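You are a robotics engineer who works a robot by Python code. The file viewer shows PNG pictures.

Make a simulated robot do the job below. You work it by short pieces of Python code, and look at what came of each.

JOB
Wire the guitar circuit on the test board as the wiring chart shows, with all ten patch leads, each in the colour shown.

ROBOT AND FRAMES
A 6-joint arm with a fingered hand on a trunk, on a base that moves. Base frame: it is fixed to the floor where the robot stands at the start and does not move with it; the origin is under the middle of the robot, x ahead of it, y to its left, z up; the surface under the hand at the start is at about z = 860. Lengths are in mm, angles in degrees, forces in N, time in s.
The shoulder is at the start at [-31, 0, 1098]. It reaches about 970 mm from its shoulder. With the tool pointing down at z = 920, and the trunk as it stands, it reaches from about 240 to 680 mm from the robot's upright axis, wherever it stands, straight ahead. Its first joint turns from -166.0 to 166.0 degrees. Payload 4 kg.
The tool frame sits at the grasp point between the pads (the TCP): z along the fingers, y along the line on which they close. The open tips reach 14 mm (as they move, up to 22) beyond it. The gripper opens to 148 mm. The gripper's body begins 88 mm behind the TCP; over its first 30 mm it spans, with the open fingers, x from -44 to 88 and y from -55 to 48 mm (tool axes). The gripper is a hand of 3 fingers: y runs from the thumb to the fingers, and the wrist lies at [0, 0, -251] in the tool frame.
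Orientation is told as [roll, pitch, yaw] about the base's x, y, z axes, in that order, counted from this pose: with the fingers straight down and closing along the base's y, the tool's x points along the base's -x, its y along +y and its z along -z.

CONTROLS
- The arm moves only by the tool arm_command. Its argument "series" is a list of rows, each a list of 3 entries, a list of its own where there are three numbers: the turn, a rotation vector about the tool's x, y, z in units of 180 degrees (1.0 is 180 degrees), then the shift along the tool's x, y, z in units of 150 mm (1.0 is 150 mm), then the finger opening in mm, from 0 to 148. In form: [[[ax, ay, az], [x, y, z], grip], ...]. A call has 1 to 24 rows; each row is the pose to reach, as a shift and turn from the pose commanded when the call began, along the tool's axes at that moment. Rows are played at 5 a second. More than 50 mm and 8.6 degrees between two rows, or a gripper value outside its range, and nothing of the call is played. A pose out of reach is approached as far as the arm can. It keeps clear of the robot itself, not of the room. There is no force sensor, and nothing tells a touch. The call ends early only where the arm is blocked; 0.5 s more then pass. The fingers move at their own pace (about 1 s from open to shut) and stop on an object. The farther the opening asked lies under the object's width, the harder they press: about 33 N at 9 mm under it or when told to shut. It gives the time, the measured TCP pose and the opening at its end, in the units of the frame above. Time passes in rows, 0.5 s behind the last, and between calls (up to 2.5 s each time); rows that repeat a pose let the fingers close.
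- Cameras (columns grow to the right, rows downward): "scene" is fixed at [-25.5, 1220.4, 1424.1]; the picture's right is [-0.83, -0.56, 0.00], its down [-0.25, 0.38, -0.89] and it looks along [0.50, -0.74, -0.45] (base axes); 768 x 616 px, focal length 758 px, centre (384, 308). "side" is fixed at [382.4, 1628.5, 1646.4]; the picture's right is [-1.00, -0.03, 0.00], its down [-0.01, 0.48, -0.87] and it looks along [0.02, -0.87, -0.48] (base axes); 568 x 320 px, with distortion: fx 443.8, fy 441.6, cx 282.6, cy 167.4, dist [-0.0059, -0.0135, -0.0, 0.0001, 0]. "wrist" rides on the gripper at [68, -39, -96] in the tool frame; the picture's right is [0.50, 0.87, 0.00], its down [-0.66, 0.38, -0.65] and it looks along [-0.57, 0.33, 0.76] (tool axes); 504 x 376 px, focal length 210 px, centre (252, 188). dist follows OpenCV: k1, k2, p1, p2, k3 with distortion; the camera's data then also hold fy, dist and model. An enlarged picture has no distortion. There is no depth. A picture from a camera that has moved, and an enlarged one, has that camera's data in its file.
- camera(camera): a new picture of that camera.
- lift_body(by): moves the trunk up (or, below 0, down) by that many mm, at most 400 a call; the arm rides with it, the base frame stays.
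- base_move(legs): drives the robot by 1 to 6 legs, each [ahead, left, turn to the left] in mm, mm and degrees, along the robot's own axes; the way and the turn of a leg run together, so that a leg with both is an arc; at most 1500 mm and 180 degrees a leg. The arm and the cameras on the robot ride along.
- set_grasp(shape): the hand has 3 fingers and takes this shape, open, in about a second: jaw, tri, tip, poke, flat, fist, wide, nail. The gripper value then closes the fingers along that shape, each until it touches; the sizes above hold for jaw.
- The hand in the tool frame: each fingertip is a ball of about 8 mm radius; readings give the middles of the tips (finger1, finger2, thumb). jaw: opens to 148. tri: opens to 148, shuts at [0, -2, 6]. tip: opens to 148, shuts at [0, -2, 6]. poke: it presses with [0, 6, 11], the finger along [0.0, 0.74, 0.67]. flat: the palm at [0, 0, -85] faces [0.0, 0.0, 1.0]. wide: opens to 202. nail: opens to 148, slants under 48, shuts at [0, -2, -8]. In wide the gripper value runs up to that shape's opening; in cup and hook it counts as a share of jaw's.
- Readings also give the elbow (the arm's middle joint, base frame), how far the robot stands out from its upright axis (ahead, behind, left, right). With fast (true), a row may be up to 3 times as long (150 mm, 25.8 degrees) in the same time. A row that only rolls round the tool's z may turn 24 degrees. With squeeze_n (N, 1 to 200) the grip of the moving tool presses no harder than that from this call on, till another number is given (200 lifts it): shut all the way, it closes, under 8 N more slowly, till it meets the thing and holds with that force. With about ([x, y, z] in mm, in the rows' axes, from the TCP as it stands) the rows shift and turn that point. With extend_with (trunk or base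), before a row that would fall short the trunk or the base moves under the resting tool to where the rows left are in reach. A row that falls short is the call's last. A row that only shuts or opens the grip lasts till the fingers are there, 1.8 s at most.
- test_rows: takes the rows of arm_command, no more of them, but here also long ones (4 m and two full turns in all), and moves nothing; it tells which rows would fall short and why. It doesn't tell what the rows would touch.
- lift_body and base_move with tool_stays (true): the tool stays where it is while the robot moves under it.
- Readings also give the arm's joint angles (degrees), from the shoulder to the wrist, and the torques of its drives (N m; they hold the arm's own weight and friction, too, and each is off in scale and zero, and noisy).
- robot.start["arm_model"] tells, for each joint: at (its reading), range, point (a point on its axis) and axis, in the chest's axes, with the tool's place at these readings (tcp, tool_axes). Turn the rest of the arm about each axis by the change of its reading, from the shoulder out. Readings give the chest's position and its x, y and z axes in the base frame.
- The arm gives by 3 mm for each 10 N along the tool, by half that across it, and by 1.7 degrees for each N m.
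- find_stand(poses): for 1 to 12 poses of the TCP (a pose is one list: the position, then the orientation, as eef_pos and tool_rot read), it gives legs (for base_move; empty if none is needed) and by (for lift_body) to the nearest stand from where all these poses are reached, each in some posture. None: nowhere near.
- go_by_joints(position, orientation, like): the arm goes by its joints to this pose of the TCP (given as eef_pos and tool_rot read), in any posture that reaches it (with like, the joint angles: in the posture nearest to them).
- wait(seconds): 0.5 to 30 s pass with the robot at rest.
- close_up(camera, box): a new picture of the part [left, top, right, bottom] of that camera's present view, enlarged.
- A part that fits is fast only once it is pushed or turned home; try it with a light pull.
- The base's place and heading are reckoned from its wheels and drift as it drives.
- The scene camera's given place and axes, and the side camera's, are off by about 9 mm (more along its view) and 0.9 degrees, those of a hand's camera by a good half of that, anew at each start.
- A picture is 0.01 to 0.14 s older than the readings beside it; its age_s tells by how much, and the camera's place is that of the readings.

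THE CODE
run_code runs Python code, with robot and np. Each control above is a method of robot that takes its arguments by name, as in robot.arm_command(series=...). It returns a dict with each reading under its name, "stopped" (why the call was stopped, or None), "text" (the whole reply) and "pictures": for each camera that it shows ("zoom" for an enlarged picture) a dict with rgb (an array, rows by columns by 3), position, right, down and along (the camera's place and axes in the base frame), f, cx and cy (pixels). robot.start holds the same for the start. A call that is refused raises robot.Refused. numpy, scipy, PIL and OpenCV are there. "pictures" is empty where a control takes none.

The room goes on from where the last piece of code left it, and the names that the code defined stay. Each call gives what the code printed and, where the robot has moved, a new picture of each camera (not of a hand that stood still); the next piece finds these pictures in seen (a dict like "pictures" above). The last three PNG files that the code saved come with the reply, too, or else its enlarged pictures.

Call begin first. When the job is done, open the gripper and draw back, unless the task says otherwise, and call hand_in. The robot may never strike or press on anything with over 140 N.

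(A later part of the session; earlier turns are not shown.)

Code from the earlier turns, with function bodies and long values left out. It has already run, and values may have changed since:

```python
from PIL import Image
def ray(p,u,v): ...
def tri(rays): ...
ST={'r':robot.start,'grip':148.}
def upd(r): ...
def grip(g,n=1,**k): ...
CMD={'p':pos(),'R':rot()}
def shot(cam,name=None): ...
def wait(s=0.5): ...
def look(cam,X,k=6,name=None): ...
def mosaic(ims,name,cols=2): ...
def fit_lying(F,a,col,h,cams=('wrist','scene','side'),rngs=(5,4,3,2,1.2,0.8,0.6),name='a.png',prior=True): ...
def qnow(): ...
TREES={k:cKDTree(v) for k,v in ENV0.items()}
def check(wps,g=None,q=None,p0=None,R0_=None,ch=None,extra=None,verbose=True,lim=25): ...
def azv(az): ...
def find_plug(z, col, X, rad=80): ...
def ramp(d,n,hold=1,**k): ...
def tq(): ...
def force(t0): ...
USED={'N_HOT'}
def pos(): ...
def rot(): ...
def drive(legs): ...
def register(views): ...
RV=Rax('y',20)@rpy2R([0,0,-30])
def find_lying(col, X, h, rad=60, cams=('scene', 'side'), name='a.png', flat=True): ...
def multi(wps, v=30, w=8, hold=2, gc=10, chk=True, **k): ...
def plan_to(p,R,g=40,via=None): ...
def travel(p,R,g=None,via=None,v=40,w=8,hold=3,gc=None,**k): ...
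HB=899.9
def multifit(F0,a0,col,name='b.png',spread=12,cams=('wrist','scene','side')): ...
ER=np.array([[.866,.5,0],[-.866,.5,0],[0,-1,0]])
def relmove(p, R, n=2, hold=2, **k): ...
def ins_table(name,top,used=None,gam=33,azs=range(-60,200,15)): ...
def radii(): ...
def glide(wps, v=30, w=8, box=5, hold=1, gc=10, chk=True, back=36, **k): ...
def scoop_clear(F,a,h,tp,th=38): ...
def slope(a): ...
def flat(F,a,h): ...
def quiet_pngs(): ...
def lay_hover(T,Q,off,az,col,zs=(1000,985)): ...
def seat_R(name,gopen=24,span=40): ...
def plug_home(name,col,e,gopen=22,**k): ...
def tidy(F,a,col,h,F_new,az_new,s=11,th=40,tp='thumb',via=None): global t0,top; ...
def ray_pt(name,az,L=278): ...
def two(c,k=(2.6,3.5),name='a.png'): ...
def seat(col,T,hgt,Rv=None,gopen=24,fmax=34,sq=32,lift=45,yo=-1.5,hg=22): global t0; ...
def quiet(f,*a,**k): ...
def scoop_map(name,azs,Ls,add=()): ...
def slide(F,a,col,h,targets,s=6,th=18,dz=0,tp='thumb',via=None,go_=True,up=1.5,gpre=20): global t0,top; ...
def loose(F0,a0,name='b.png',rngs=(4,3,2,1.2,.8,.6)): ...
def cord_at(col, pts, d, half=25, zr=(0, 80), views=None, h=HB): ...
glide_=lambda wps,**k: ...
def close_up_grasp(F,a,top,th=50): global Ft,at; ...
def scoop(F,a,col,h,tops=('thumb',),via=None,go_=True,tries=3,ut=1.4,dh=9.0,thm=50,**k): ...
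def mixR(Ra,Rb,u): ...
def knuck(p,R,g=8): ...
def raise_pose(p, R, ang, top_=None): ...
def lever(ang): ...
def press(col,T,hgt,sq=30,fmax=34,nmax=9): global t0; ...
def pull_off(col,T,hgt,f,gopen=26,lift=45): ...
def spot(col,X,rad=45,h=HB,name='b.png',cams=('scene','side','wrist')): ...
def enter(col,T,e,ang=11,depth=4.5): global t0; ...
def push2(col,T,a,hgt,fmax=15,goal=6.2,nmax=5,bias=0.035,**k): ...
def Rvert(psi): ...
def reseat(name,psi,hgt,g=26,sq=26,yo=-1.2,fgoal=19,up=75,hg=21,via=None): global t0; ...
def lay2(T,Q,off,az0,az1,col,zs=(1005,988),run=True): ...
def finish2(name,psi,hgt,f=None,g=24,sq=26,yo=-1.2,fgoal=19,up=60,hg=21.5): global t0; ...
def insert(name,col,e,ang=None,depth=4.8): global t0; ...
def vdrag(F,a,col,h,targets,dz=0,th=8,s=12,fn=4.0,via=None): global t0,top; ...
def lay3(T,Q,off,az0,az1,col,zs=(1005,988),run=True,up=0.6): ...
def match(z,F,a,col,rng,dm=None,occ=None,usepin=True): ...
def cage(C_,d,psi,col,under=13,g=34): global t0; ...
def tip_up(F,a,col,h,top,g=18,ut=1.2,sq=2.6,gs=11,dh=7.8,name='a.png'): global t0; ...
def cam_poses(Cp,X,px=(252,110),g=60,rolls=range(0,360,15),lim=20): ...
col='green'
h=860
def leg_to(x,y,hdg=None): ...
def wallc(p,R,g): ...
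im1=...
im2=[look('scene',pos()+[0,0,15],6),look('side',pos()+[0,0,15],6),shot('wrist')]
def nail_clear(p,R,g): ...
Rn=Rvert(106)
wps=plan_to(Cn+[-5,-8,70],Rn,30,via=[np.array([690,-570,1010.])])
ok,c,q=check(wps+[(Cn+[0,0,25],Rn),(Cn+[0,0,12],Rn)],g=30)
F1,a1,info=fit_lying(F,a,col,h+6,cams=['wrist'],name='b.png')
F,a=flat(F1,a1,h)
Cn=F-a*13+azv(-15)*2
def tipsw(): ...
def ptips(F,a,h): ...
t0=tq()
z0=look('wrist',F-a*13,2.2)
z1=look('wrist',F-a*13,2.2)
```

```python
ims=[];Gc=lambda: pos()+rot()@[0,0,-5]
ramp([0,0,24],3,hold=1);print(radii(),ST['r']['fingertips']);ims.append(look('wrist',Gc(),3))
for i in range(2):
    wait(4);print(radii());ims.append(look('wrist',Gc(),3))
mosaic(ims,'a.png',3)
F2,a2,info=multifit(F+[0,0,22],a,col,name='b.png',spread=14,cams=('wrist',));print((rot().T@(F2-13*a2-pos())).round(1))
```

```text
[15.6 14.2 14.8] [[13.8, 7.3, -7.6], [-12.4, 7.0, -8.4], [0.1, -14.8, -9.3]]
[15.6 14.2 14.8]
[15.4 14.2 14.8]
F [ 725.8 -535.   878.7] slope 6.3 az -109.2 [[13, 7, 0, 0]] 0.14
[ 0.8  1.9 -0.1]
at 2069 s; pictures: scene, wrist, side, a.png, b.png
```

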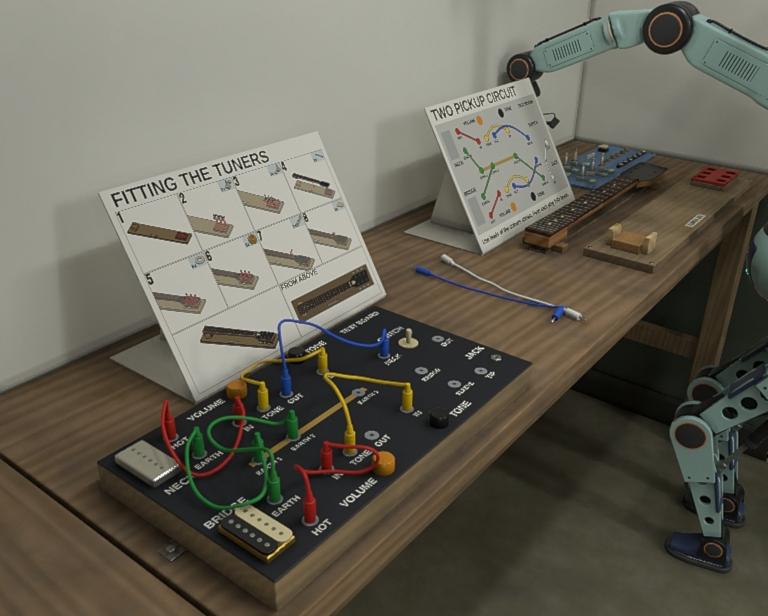

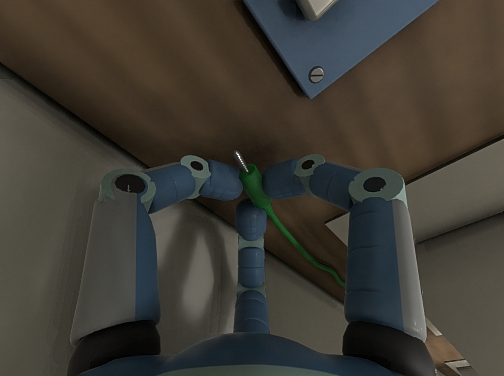

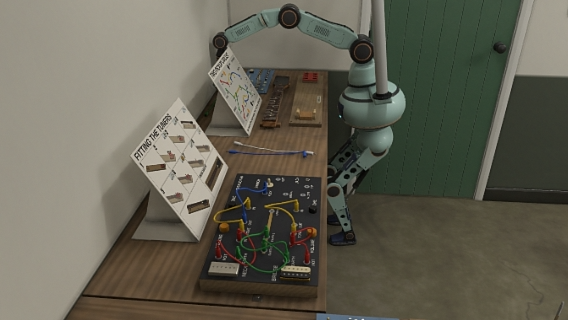

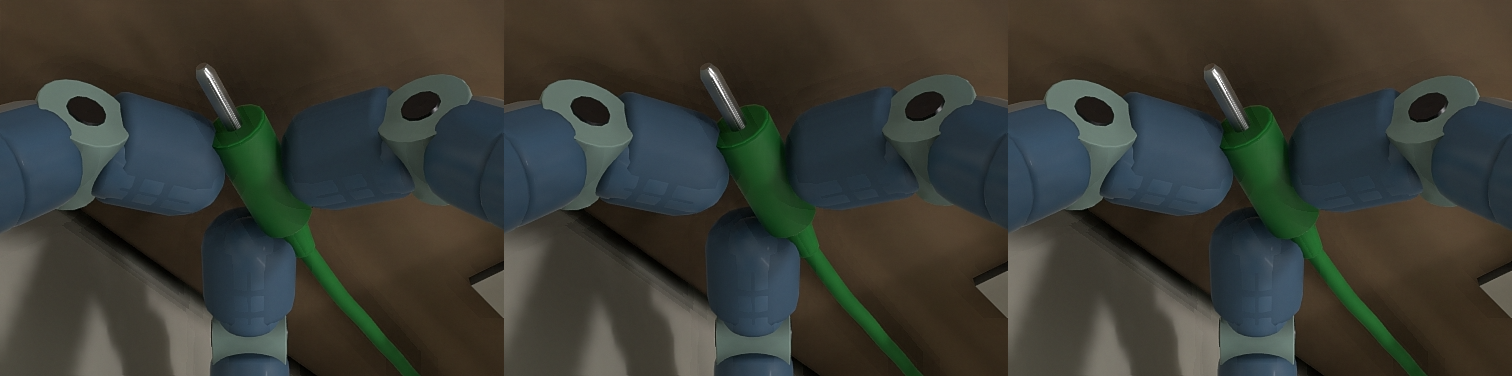

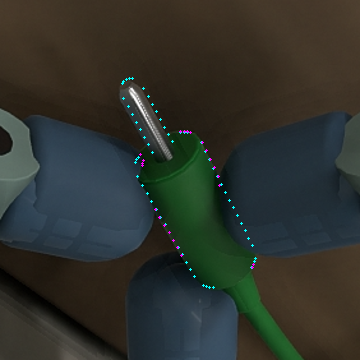

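```python
R_=CMD['R'].copy()
W1=[(np.array(p_,float),R_) for p_ in ([727,-535,925],[720,-570,980],[708,-585,1040])]
ok,c,q=check(W1,g=45);print([nail_clear(p_,R_,14) for p_,_ in W1]);assert ok
t0=tq();multi(W1,v=14,hold=2,chk=False,verbose=False);print(radii(),force(t0).round(1))
mosaic([look('wrist',np.array([750,-420,880.]),1.5),look('wrist',Gc(),3)],'a.png')
```

```text
0 q [   4.   48.   56.    1.   67. -108.]  {'tray': 25, 'wall': 8}
1 q [   7.   44.   55.    1.   73. -111.]  {'wall': 11}
2 q [   9.   39.   53.    1.   79. -112.]  {'wall': 18}
[{'stand1': 100, 'tray': 60, 'foot1': 98, 'wall': 10}, {'stand1': 114, 'tray': 81, 'foot1': 161, 'wall': 15}, {'stand1': 121, 'tray': 131, 'foot1': 217, 'wall': 26}]
[15.8 14.2 14.8] [-0.1  0.   0.5]
at 2072 s; pictures: scene, wrist, side, a.png
```

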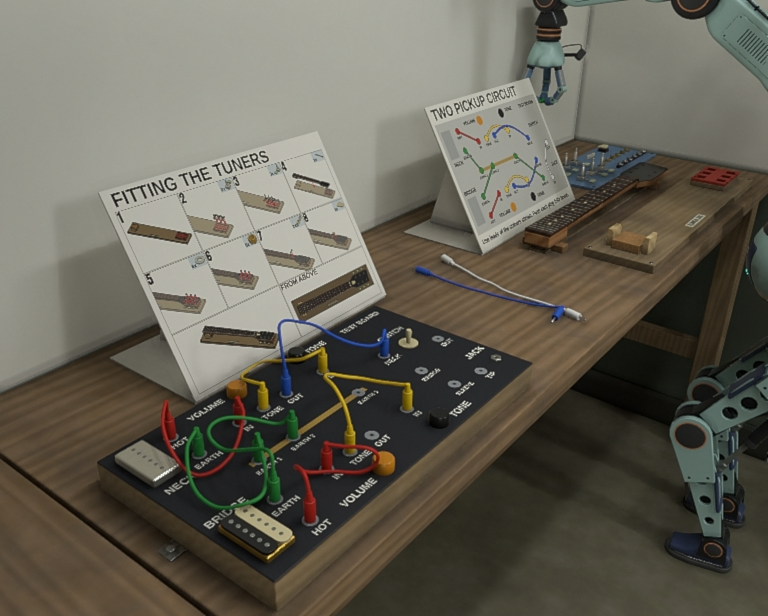

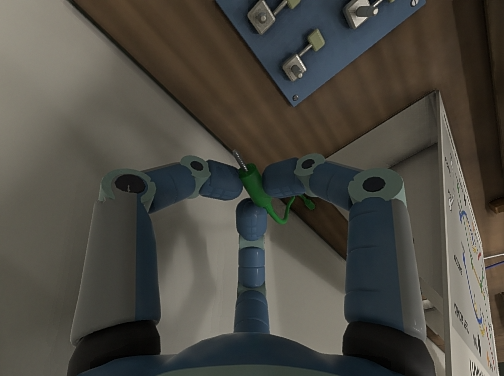

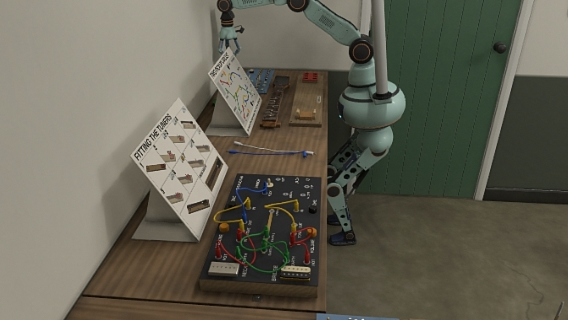

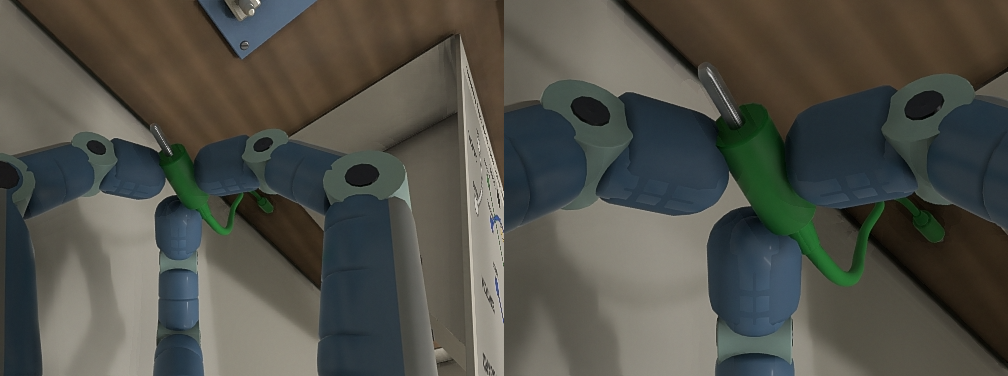

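```python
W2=[(np.array(p_,float),R_) for p_ in ([692,-575,1110],[668,-550,1165],[645,-532,1205],[625,-528,1235])]
ok,c,q=check(W2,g=45);assert ok
glide(W2,v=14,box=5,hold=3,gc=45);print(radii(),force(t0).round(1))
mosaic([look('wrist',np.array([640,-500,930.]),1.5),look('wrist',Gc(),3),look('scene',np.array([630,-500,1080.]),3)],'a.png',3)
```

```text
0 q [   8.   35.   49.    1.   87. -111.]  {}
1 q [   6.   30.   49.    1.   92. -109.]  {}
2 q [   4.   26.   50.    1.   96. -107.]  {}
3 q [   4.   23.   50.    1.   98. -107.]  {}
[16.3 14.2 14.8] [-1.2 -0.2  6.2]
at 2077 s; pictures: scene, wrist, side
```

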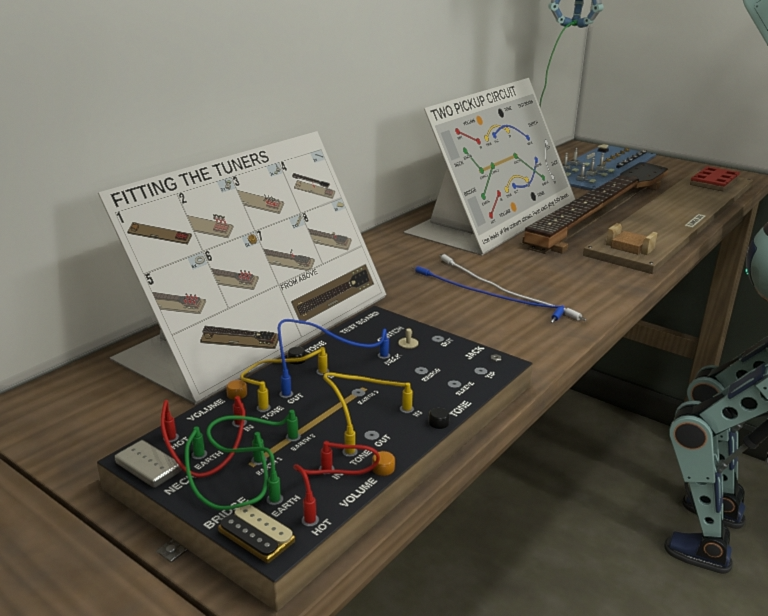

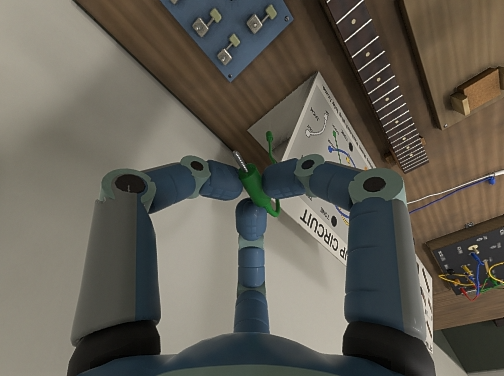

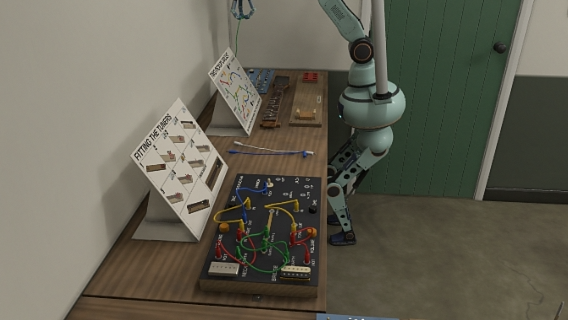

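```python
W3=[(np.array(p_,float),R_) for p_ in ([610,-560,1262],[520,-570,1270],[400,-540,1270])]
ok,c,q=check(W3,g=45);assert ok
glide(W3,v=18,box=5,hold=3,gc=45);print(radii())
H=pos();z2=[look(c,H+[20,50,-260],4) for c in('scene','side')]
c=tri([ray(q,*find_plug(q,col,H+[20,50,-260],85)) for q in z2])[0];tip=c-[0,0,26.7];print('hanging tip',tip.round(0),(tip-H).round(0))
mosaic([look('scene',H+[0,30,-160],2.5),look('wrist',Gc(),3)],'a.png')
```

```text
0 q [   7.   21.   48.    1.  102. -111.]  {}
1 q [  10.    4.   72.    2.   95. -113.]  {}
2 q [   7.  -15.   95.    1.   91. -111.]  {}
[16.3 14.2 14.8]
hanging tip [ 417. -492.  991.] [  18.   49. -279.]
at 2085 s; pictures: scene, wrist, side, a.png
```

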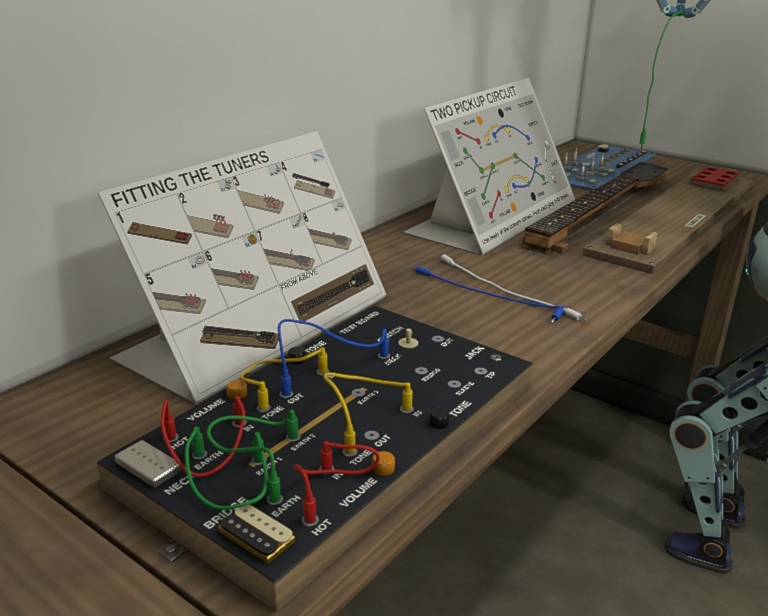

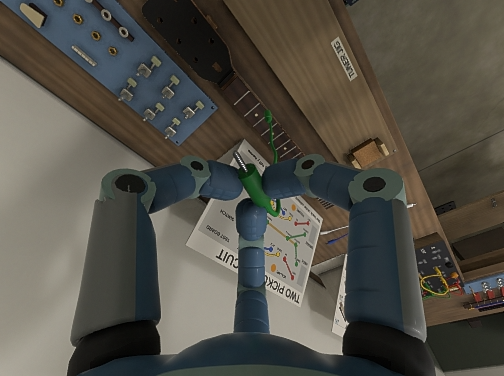

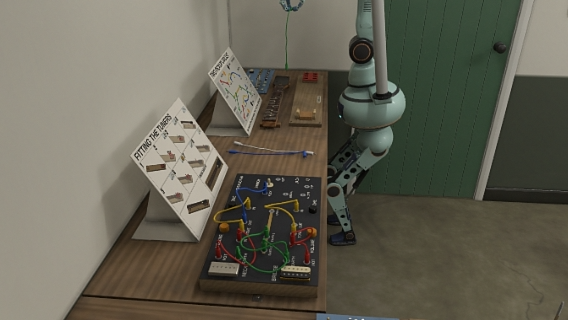

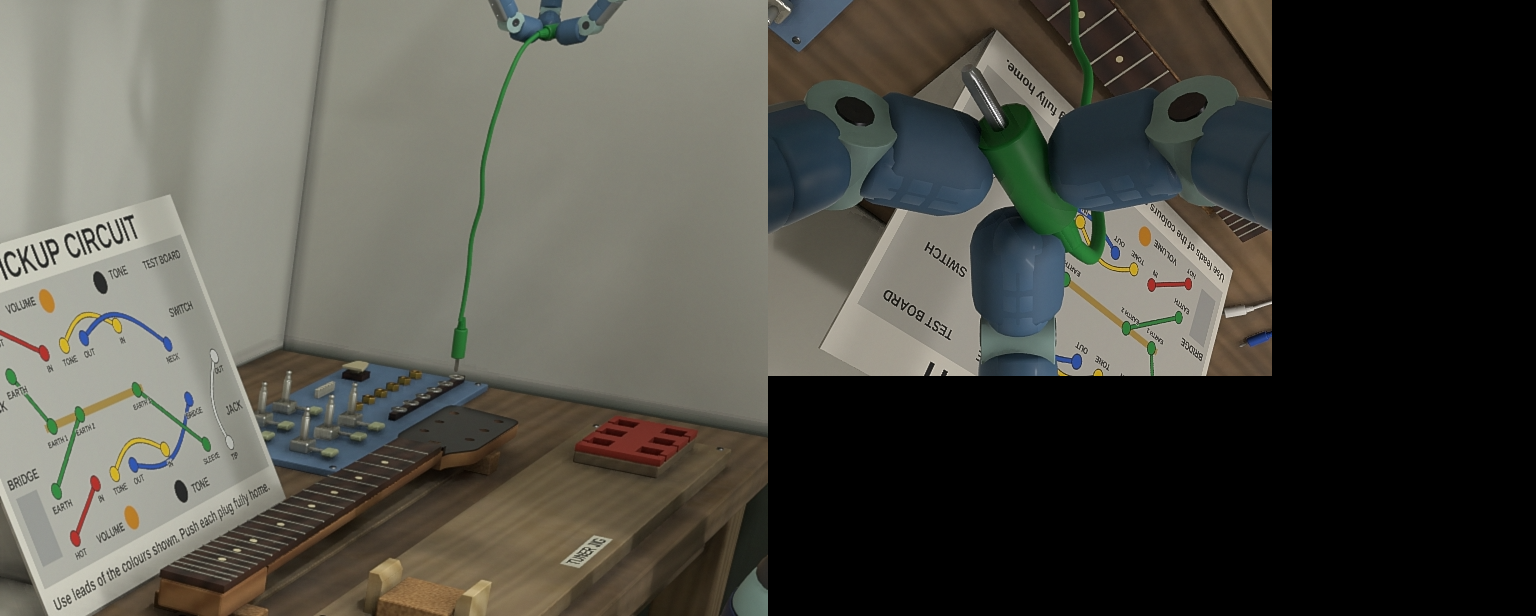

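```python
glide([(np.array([455,-560,1268.]),R_)],v=15,box=5,hold=2,gc=45)
drive([leg_to(12,-520)]);print(radii(),pos().round(0))
drive([leg_to(10,-60)]);print(radii(),pos().round(0))
mosaic([look('scene',pos()+[0,30,-160],2.2),look('wrist',Gc(),3)],'a.png')
```

```text
base [19.9, -520.2, 2.4] None
[15.5 14.2 14.8] [ 374. -559. 1268.]
base [-0.7, -60.8, 2.7] None
[15.5 14.6 14.8] [ 361. -101. 1268.]
at 2096 s; pictures: scene, wrist, side, a.png
```

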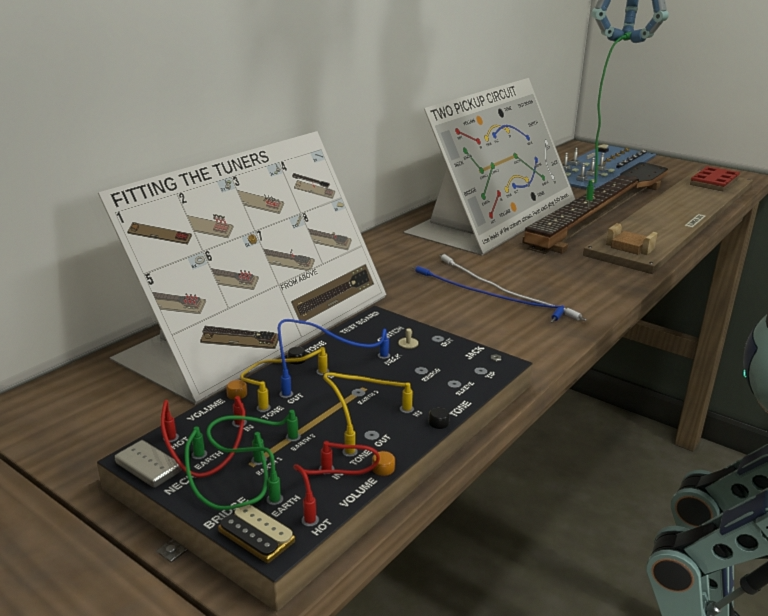

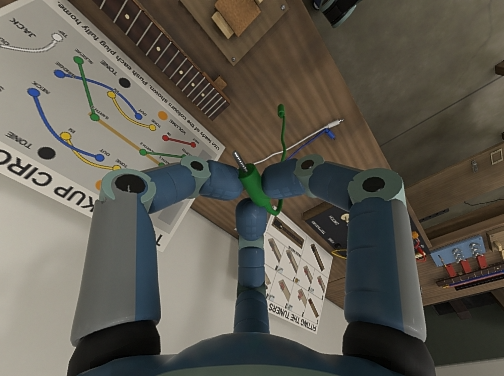

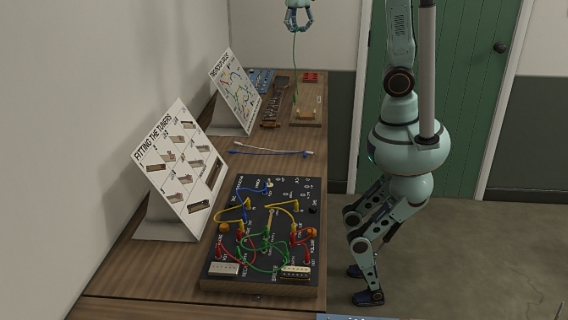

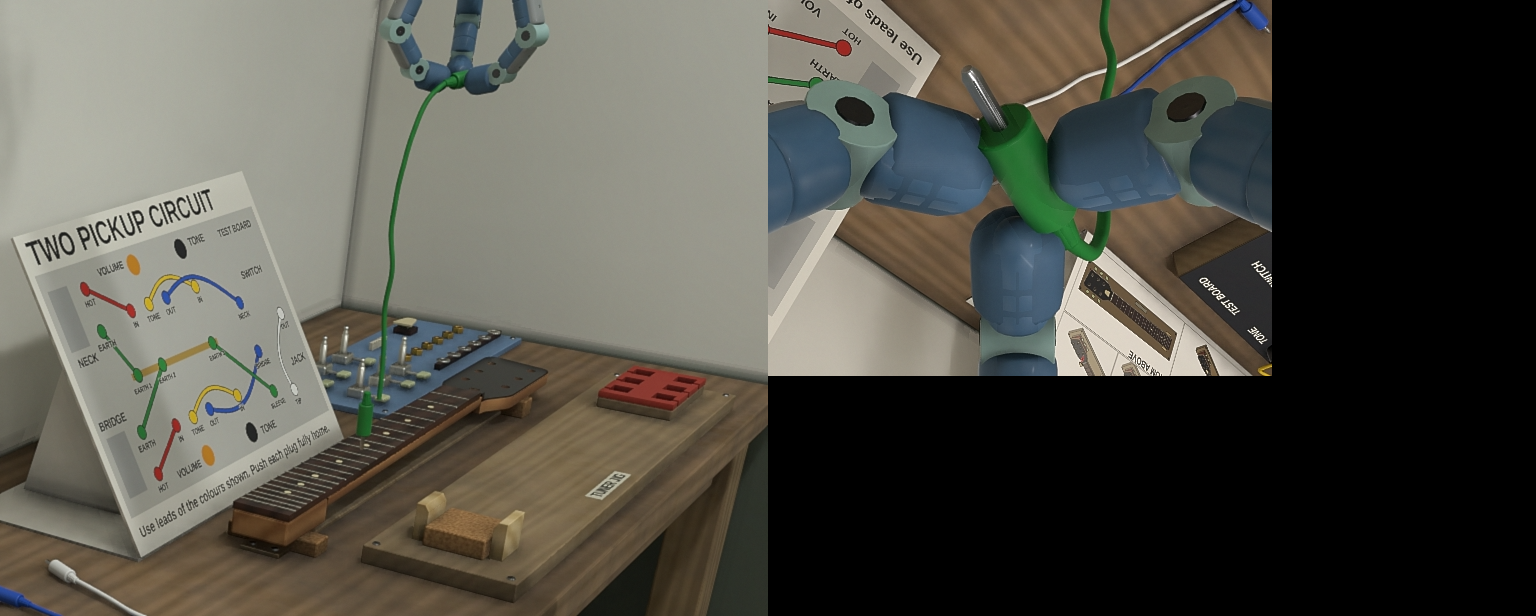

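```python
glide([(np.array([390,-230,1262.]),CMD['R'].copy())],v=20,box=5,hold=2,gc=45)
drive([leg_to(20,391,1.2)]);print(radii(),pos().round(0))
Rl=Rvert(39);Hs=np.array([535,215,1190.])
glide([(np.array([470,222,1230.]),mixR(rot(),Rl,.5)),(Hs,Rl)],v=18,w=7,box=5,hold=4,gc=45);print(radii(),qnow().round(0))
H=pos();z2=[look(c,H+[50,0,-255],4) for c in('scene','side')]
c=tri([ray(q,*find_plug(q,col,H+[50,0,-255],70)) for q in z2])[0];tip=c-[0,0,26.7];print('hanging tip',tip.round(0),(tip-H).round(0))
two(H+[0,0,-200],(2,2.5))
```

```text
base [27.0, 394.6, 1.6] None
[15.5 14.1 14.8] [ 415.  217. 1261.]
[15.5 14.9 14.8] [ 22.  22.  59.   4.  90. -60.]
hanging tip [605. 211. 909.] [  71.   -4. -281.]
at 2112 s; pictures: scene, wrist, side, a.png
```

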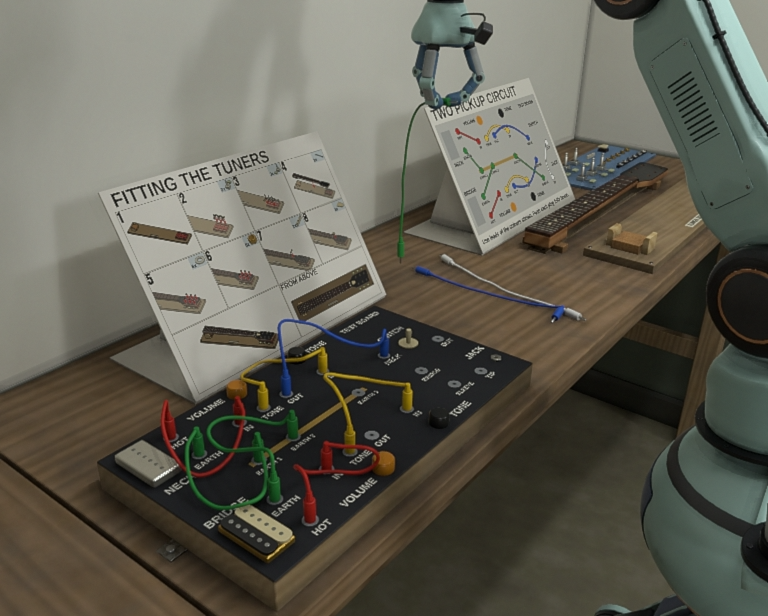

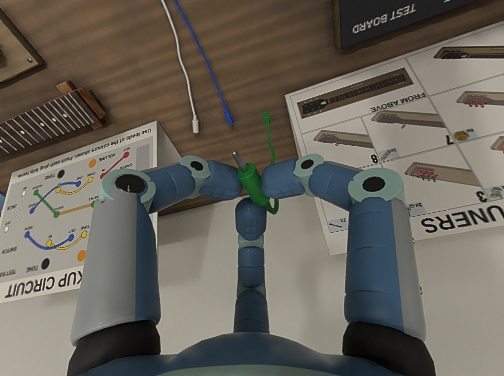

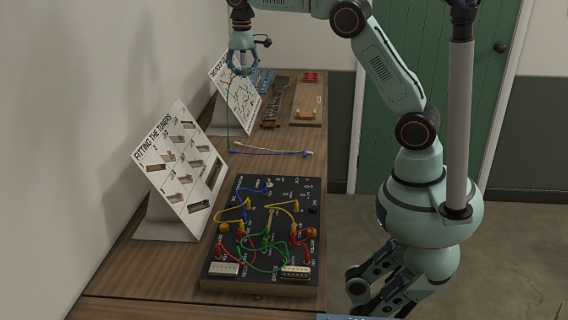

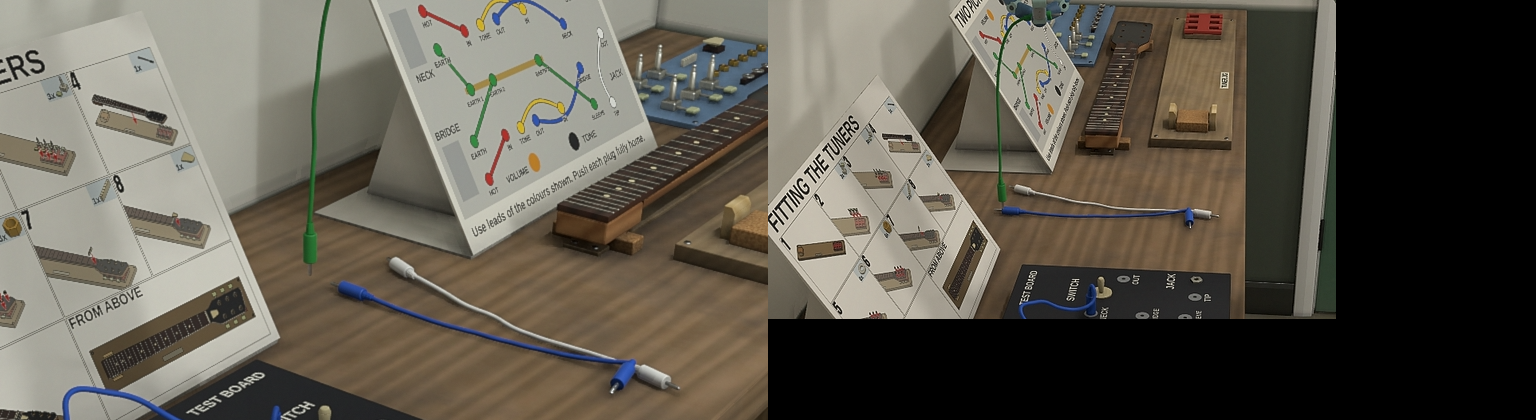

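```python
Rl=Rvert(28)
W4=[(np.array([542,210,1143.]),Rvert(39))]+[(np.array(p_,float),Rl) for p_ in ([522,213,1122],[470,226,1078],[400,245,1000],[348,259,925],[328,264,885],[326,264,872])]
ok,c,q=check(W4,g=45);assert ok
glide(W4,v=20,box=3,hold=2,gc=45);t0=tq()
for i in range(7):
    ramp([0,0,-5 if i==0 else -2.5],1,hold=1);f=force(t0)
    if f[2]>2: break
print(pos().round(1),f.round(1));grip(30,2,squeeze_n=200);ramp([0,0,150],6,hold=1)
upd(robot.set_grasp(shape='jaw'));ST['grip']=148;two(np.array([450,220,880.]),(2.5,3))
```

```text
0 q [ 22.  24.  64.   3.  84. -60.]  {}
1 q [ 23.  20.  73.   3.  78. -50.]  {}
2 q [ 23.  13.  92.   4.  67. -51.]  {}
3 q [ 24.   8. 113.   5.  50. -53.]  {}
4 q [ 24.  10. 128.   6.  34. -55.]  {}
5 q [ 24.  14. 132.   8.  26. -58.]  {'table': 10}
6 q [ 24.  15. 133.   9.  24. -58.]  {'table': -4}
[324.7 264.5 864.8] [-0.3 -0.1  3.6]
at 2123 s; pictures: scene, wrist, side, a.png
```

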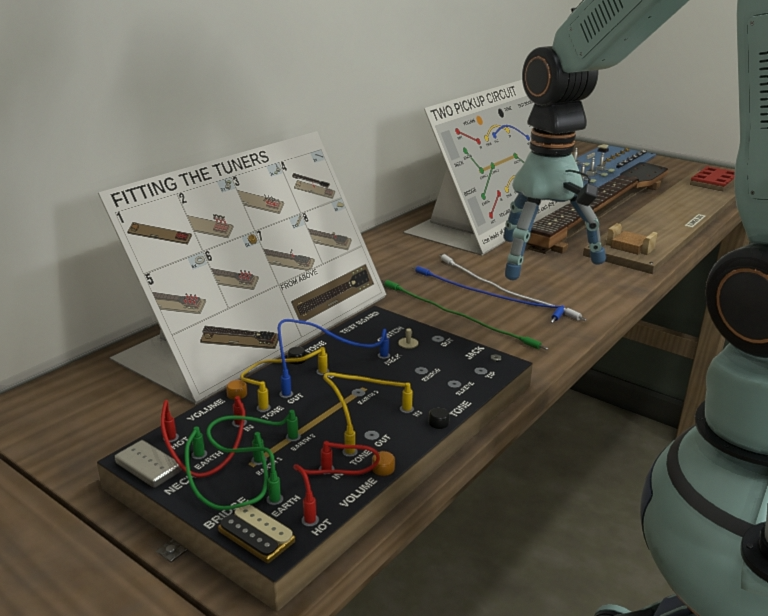

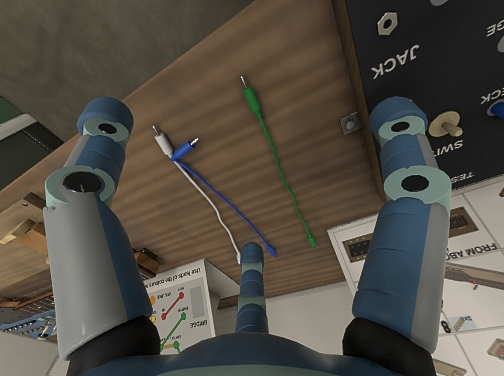

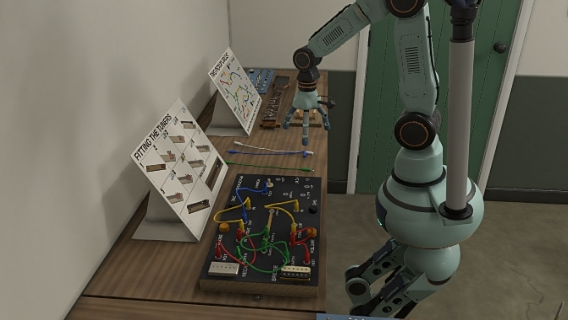

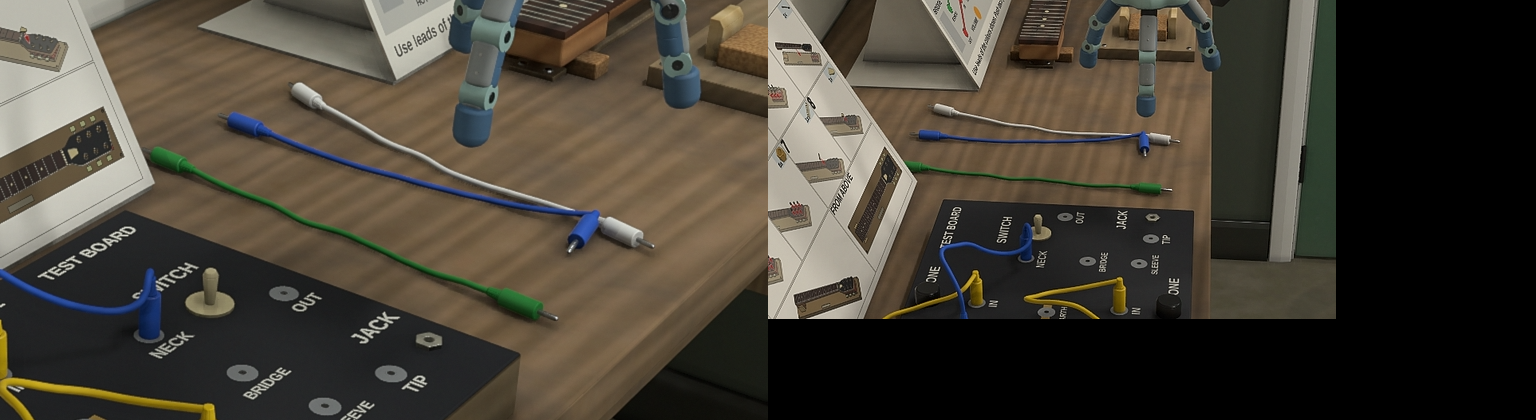

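```python
travel([400,480,1100],RV,g=148,squeeze_n=200,via=[pos()+[0,0,90]])
register([([400,500,1090],RV),([410,540,1095],RV),([390,460,1070],RV)])
register([([400,510,1085],RV),([385,470,1075],RV)])
```

```text
seen 4 dev [16.81 -5.55  1.31] [-0.   -0.01 -1.05]
  seen 3 dev [18.25 -6.85  0.36] [-0.   -0.04 -1.22]
  seen 4 dev [15.56 -6.15 -0.64] [-0.01 -0.   -1.04]
GT [5.68 1.84 0.06] -1.2440218242487318
  seen 5 dev [0.14 0.06 0.32] [0.02 0.02 0.01]
  seen 5 dev [0.36 0.54 0.7 ] [-0.01  0.01  0.02]
GT [6.05 2.05 0.57] -1.2302347664135482
at 2131 s; pictures: scene, wrist, side, 4305_zoom.png, 4306_zoom.png, 4307_zoom.png
```

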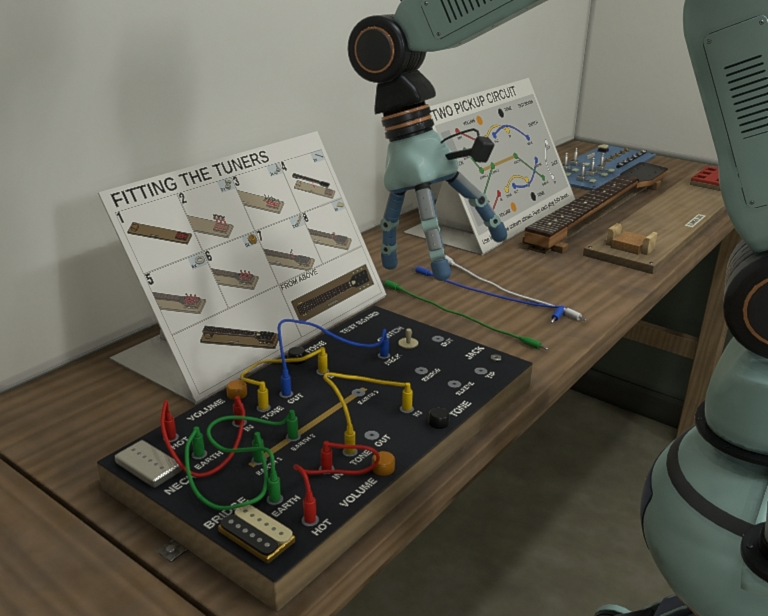

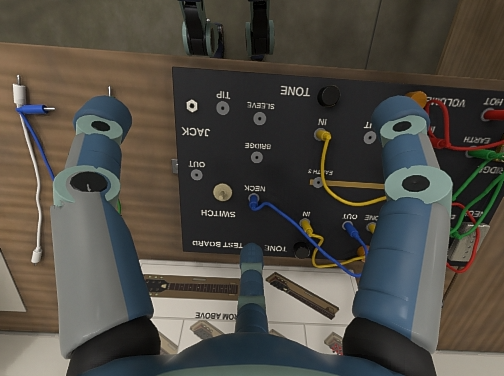

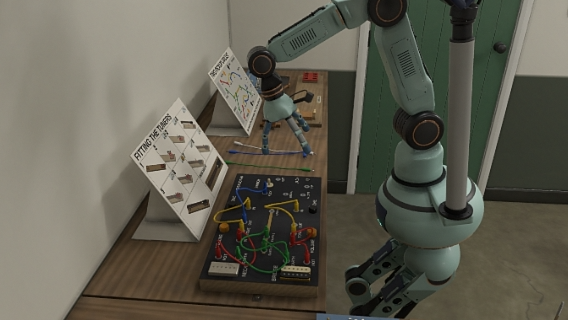

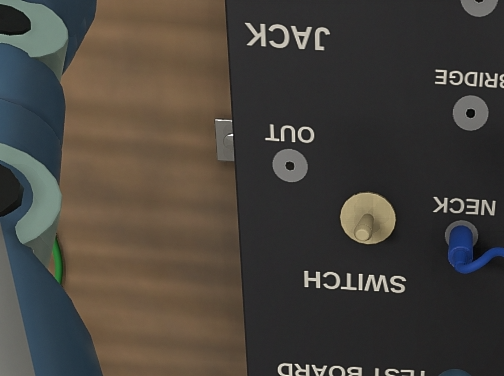

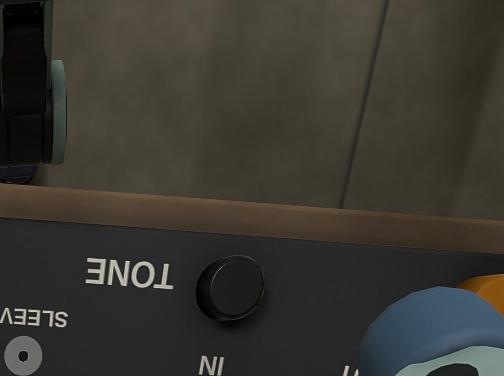

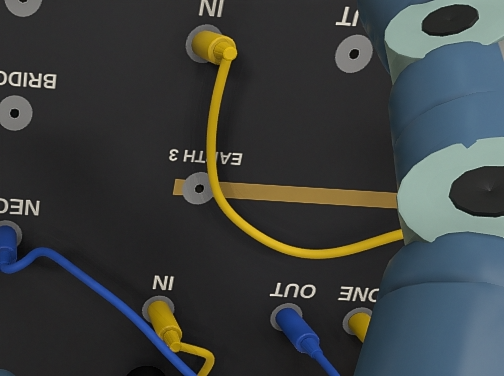

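```python
col='blue';h=860
ins_table('BV_OUT','thumb',azs=range(-90,200,15));ins_table('SW_BRIDGE','thumb',used=USED|{'BV_OUT'},azs=range(-90,200,15))
USED.add('BV_OUT')
for az in(160,180,-160,-135,-110,-90,-70):
    print(az,[((x,y),quiet(scoop_clear,np.r_[x,y,HB+6]+azv(az)*36,azv(az),HB,'thumb',44)) for x,y in((420,480),(420,500),(400,450),(400,470),(400,490),(380,450),(380,470),(380,490),(360,470))])
USED.discard('BV_OUT')
F,a=find_lying(col,(612,130),866,50,('scene','side'),'a.png')
```

```text
BV_OUT -90:-13(BV_TONE)/-7(BV_TONE) -75:-3(BV_TONE)/0(BV_TONE) -60:1(kBV)/6(BV_TONE) -45:0(kBV)/13(BV_TONE) -30:1(kBV)/15(kBV) -15:2(BV_TONE)/10(BV_TONE) 0:2(BV_TONE)/2(BV_TONE) 15:4(BV_TONE)/-4(BV_TONE) 30:6(BV_TONE)/-7(BV_TONE) 45:5(kBT)/0(BV_TONE) 60:5(kBT)/6(BV_TONE) 75:-2(BT_IN)/13(BV_TONE) 90:-10(BT_IN)/15(kBV) 105:7(BT_IN)/10(BV_TONE) 120:13(BV_TONE)/2(BV_TONE) 135:8(BV_TONE)/-4(BV_TONE) 150:4(BV_TONE)/-7(BV_TONE) 165:2(BV_TONE)/0(BV_TONE) 180:2(BV_TONE)/6(BV_TONE) 195:4(BV_TONE)/13(BV_TONE)
SW_BRIDGE -90:ok -75:6(BT_IN)/15(SW_NECK) -60:ok -45:ok -30:ok -15:ok 0:ok 15:ok 30:ok 45:ok 60:ok 75:ok 90:ok 105:ok 120:1(switch)/24(switch) 135:-8(switch)/21(switch) 150:-1(switch)/22(SW_NECK) 165:-1(SW_NECK)/15(SW_NECK) 180:-8(SW_NECK)/14(SW_NECK) 195:6(SW_NECK)/18(SW_NECK)
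160 [((420, 480), 4), ((420, 500), 16), ((400, 450), 8), ((400, 470), 13), ((400, 490), 22), ((380, 450), 25), ((380, 470), 26), ((380, 490), 28), ((360, 470), 38)]
180 [((420, 480), -3), ((420, 500), 3), ((400, 450), 11), ((400, 470), 8), ((400, 490), 17), ((380, 450), 25), ((380, 470), 24), ((380, 490), 28), ((360, 470), 34)]
-160 [((420, 480), 4), ((420, 500), -9), ((400, 450), -3), ((400, 470), 3), ((400, 490), 9), ((380, 450), 15), ((380, 470), 20), ((380, 490), 19), ((360, 470), 31)]
-135 [((420, 480), -14), ((420, 500), 3), ((400, 450), -2), ((400, 470), 4), ((400, 490), 5), ((380, 450), 12), ((380, 470), 22), ((380, 490), 11), ((360, 470), 30)]
-110 [((420, 480), -1), ((420, 500), 11), ((400, 450), 6), ((400, 470), 6), ((400, 490), 15), ((380, 450), 24), ((380, 470), 24), ((380, 490), 16), ((360, 470), 32)]
-90 [((420, 480), 4), ((420, 500), 16), ((400, 450), 11), ((400, 470), 15), ((400, 490), 23), ((380, 450), 30), ((380, 470), 30), ((380, 490), 26), ((360, 470), 30)]
-70 [((420, 480), 6), ((420, 500), 17), ((400, 450), 16), ((400, 470), 21), ((400, 490), 26), ((380, 450), 33), ((380, 470), 32), ((380, 490), 25), ((360, 470), 31)]
fit F [621.98 130.54 866.39] a [ 0.99 -0.14  0.  ] [[28, 21, 0, 0], [23, 12, 0, 0]] 0.11
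az -8
at 2131 s; pictures: a.png
```

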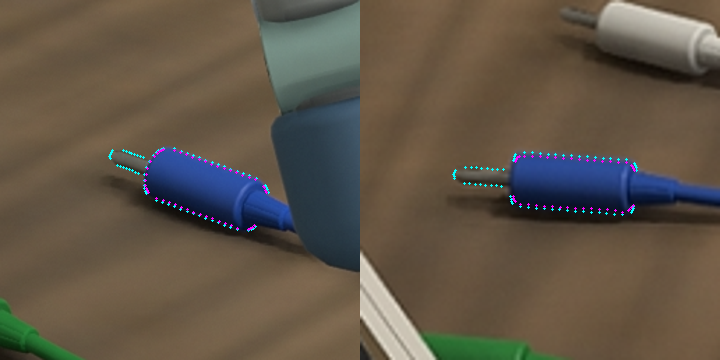

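```python
F,a=flat(F,a,h);t0=tq()
F,a,ok=scoop(F,a,col,h,thm=46,dh=9.3,via=[np.array([440,300,1080.])]);print(ok)
```

```text
top thumb [ 27.  39.  85.  16.  34. 150.]
fit F [624.27 129.38 866.01] a [ 0.99 -0.14 -0.  ] [[28, 16, 0, 0]] 0.17
fit F [623.33 130.7  866.  ] a [ 0.99 -0.13 -0.  ] [[18, 5, 0, 0]] 0.09
 pressed 7.5 [[-27.5, -17.9, 10.7], [-25.8, 17.5, 10.2], [2.5, -1.2, 20.1]]
F [624.2 129.7 865.6] slope 17.1 az -10.4 [[23, 3, 0, 0], [0, 11, 0, 0], [4, 5, 0, 0]] 0.29
  s [24.  23.2 -1.3] dist [18.2 16.6 15.9] gaps [ 96.  94. 170.] angle to tool 55 r [17.1 16.4 17. ]
 tipped, force 7.3, tips at 11.1
 closed 6.1 [[-21.9, -15.9, 11.0], [-20.2, 13.9, 11.6], [5.6, 0.1, 20.5]]
F [623.5 129.8 865.7] slope 18.3 az -11.2 [[12, 2, 0, 0], [0, 10, 0, 0], [5, 8, 0, 0]] 0.22
  s [21.9 22.  -0.3] dist [16.3 13.7 15.8] gaps [ 90. 100. 170.] angle to tool 54 r [15.  13.7 15.4]
try 0 ok
tilt 46
tilt1 [14.1 13.7 14.8] [-0.7 -1.2  3. ]
g8 [14.1 13.7 13.3]
tilt2 [14.1 13.7 13.3] [-0.7 -3.5  1.6] [12.6 11.8]
g5 [13.7 12.9 12.8]
lifted [12.  11.7 10.8]
g2 [11.9 11.7 10.8]
F [627.5 131.  883.2] slope 2.9 az -12.8 [[6, 6, 0, 0], [4, 0, 0, 0], [6, 0, 0, 0]] 0.11
  s [22.9 25.5 10.3] dist [18.2 10.1 19.4] gaps [ 75.  70. 215.] angle to tool 42 r [11.9 11.7 10.8]
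fit not used
True
at 2148 s; pictures: scene, wrist, side, a.png, b.png, c.png
```

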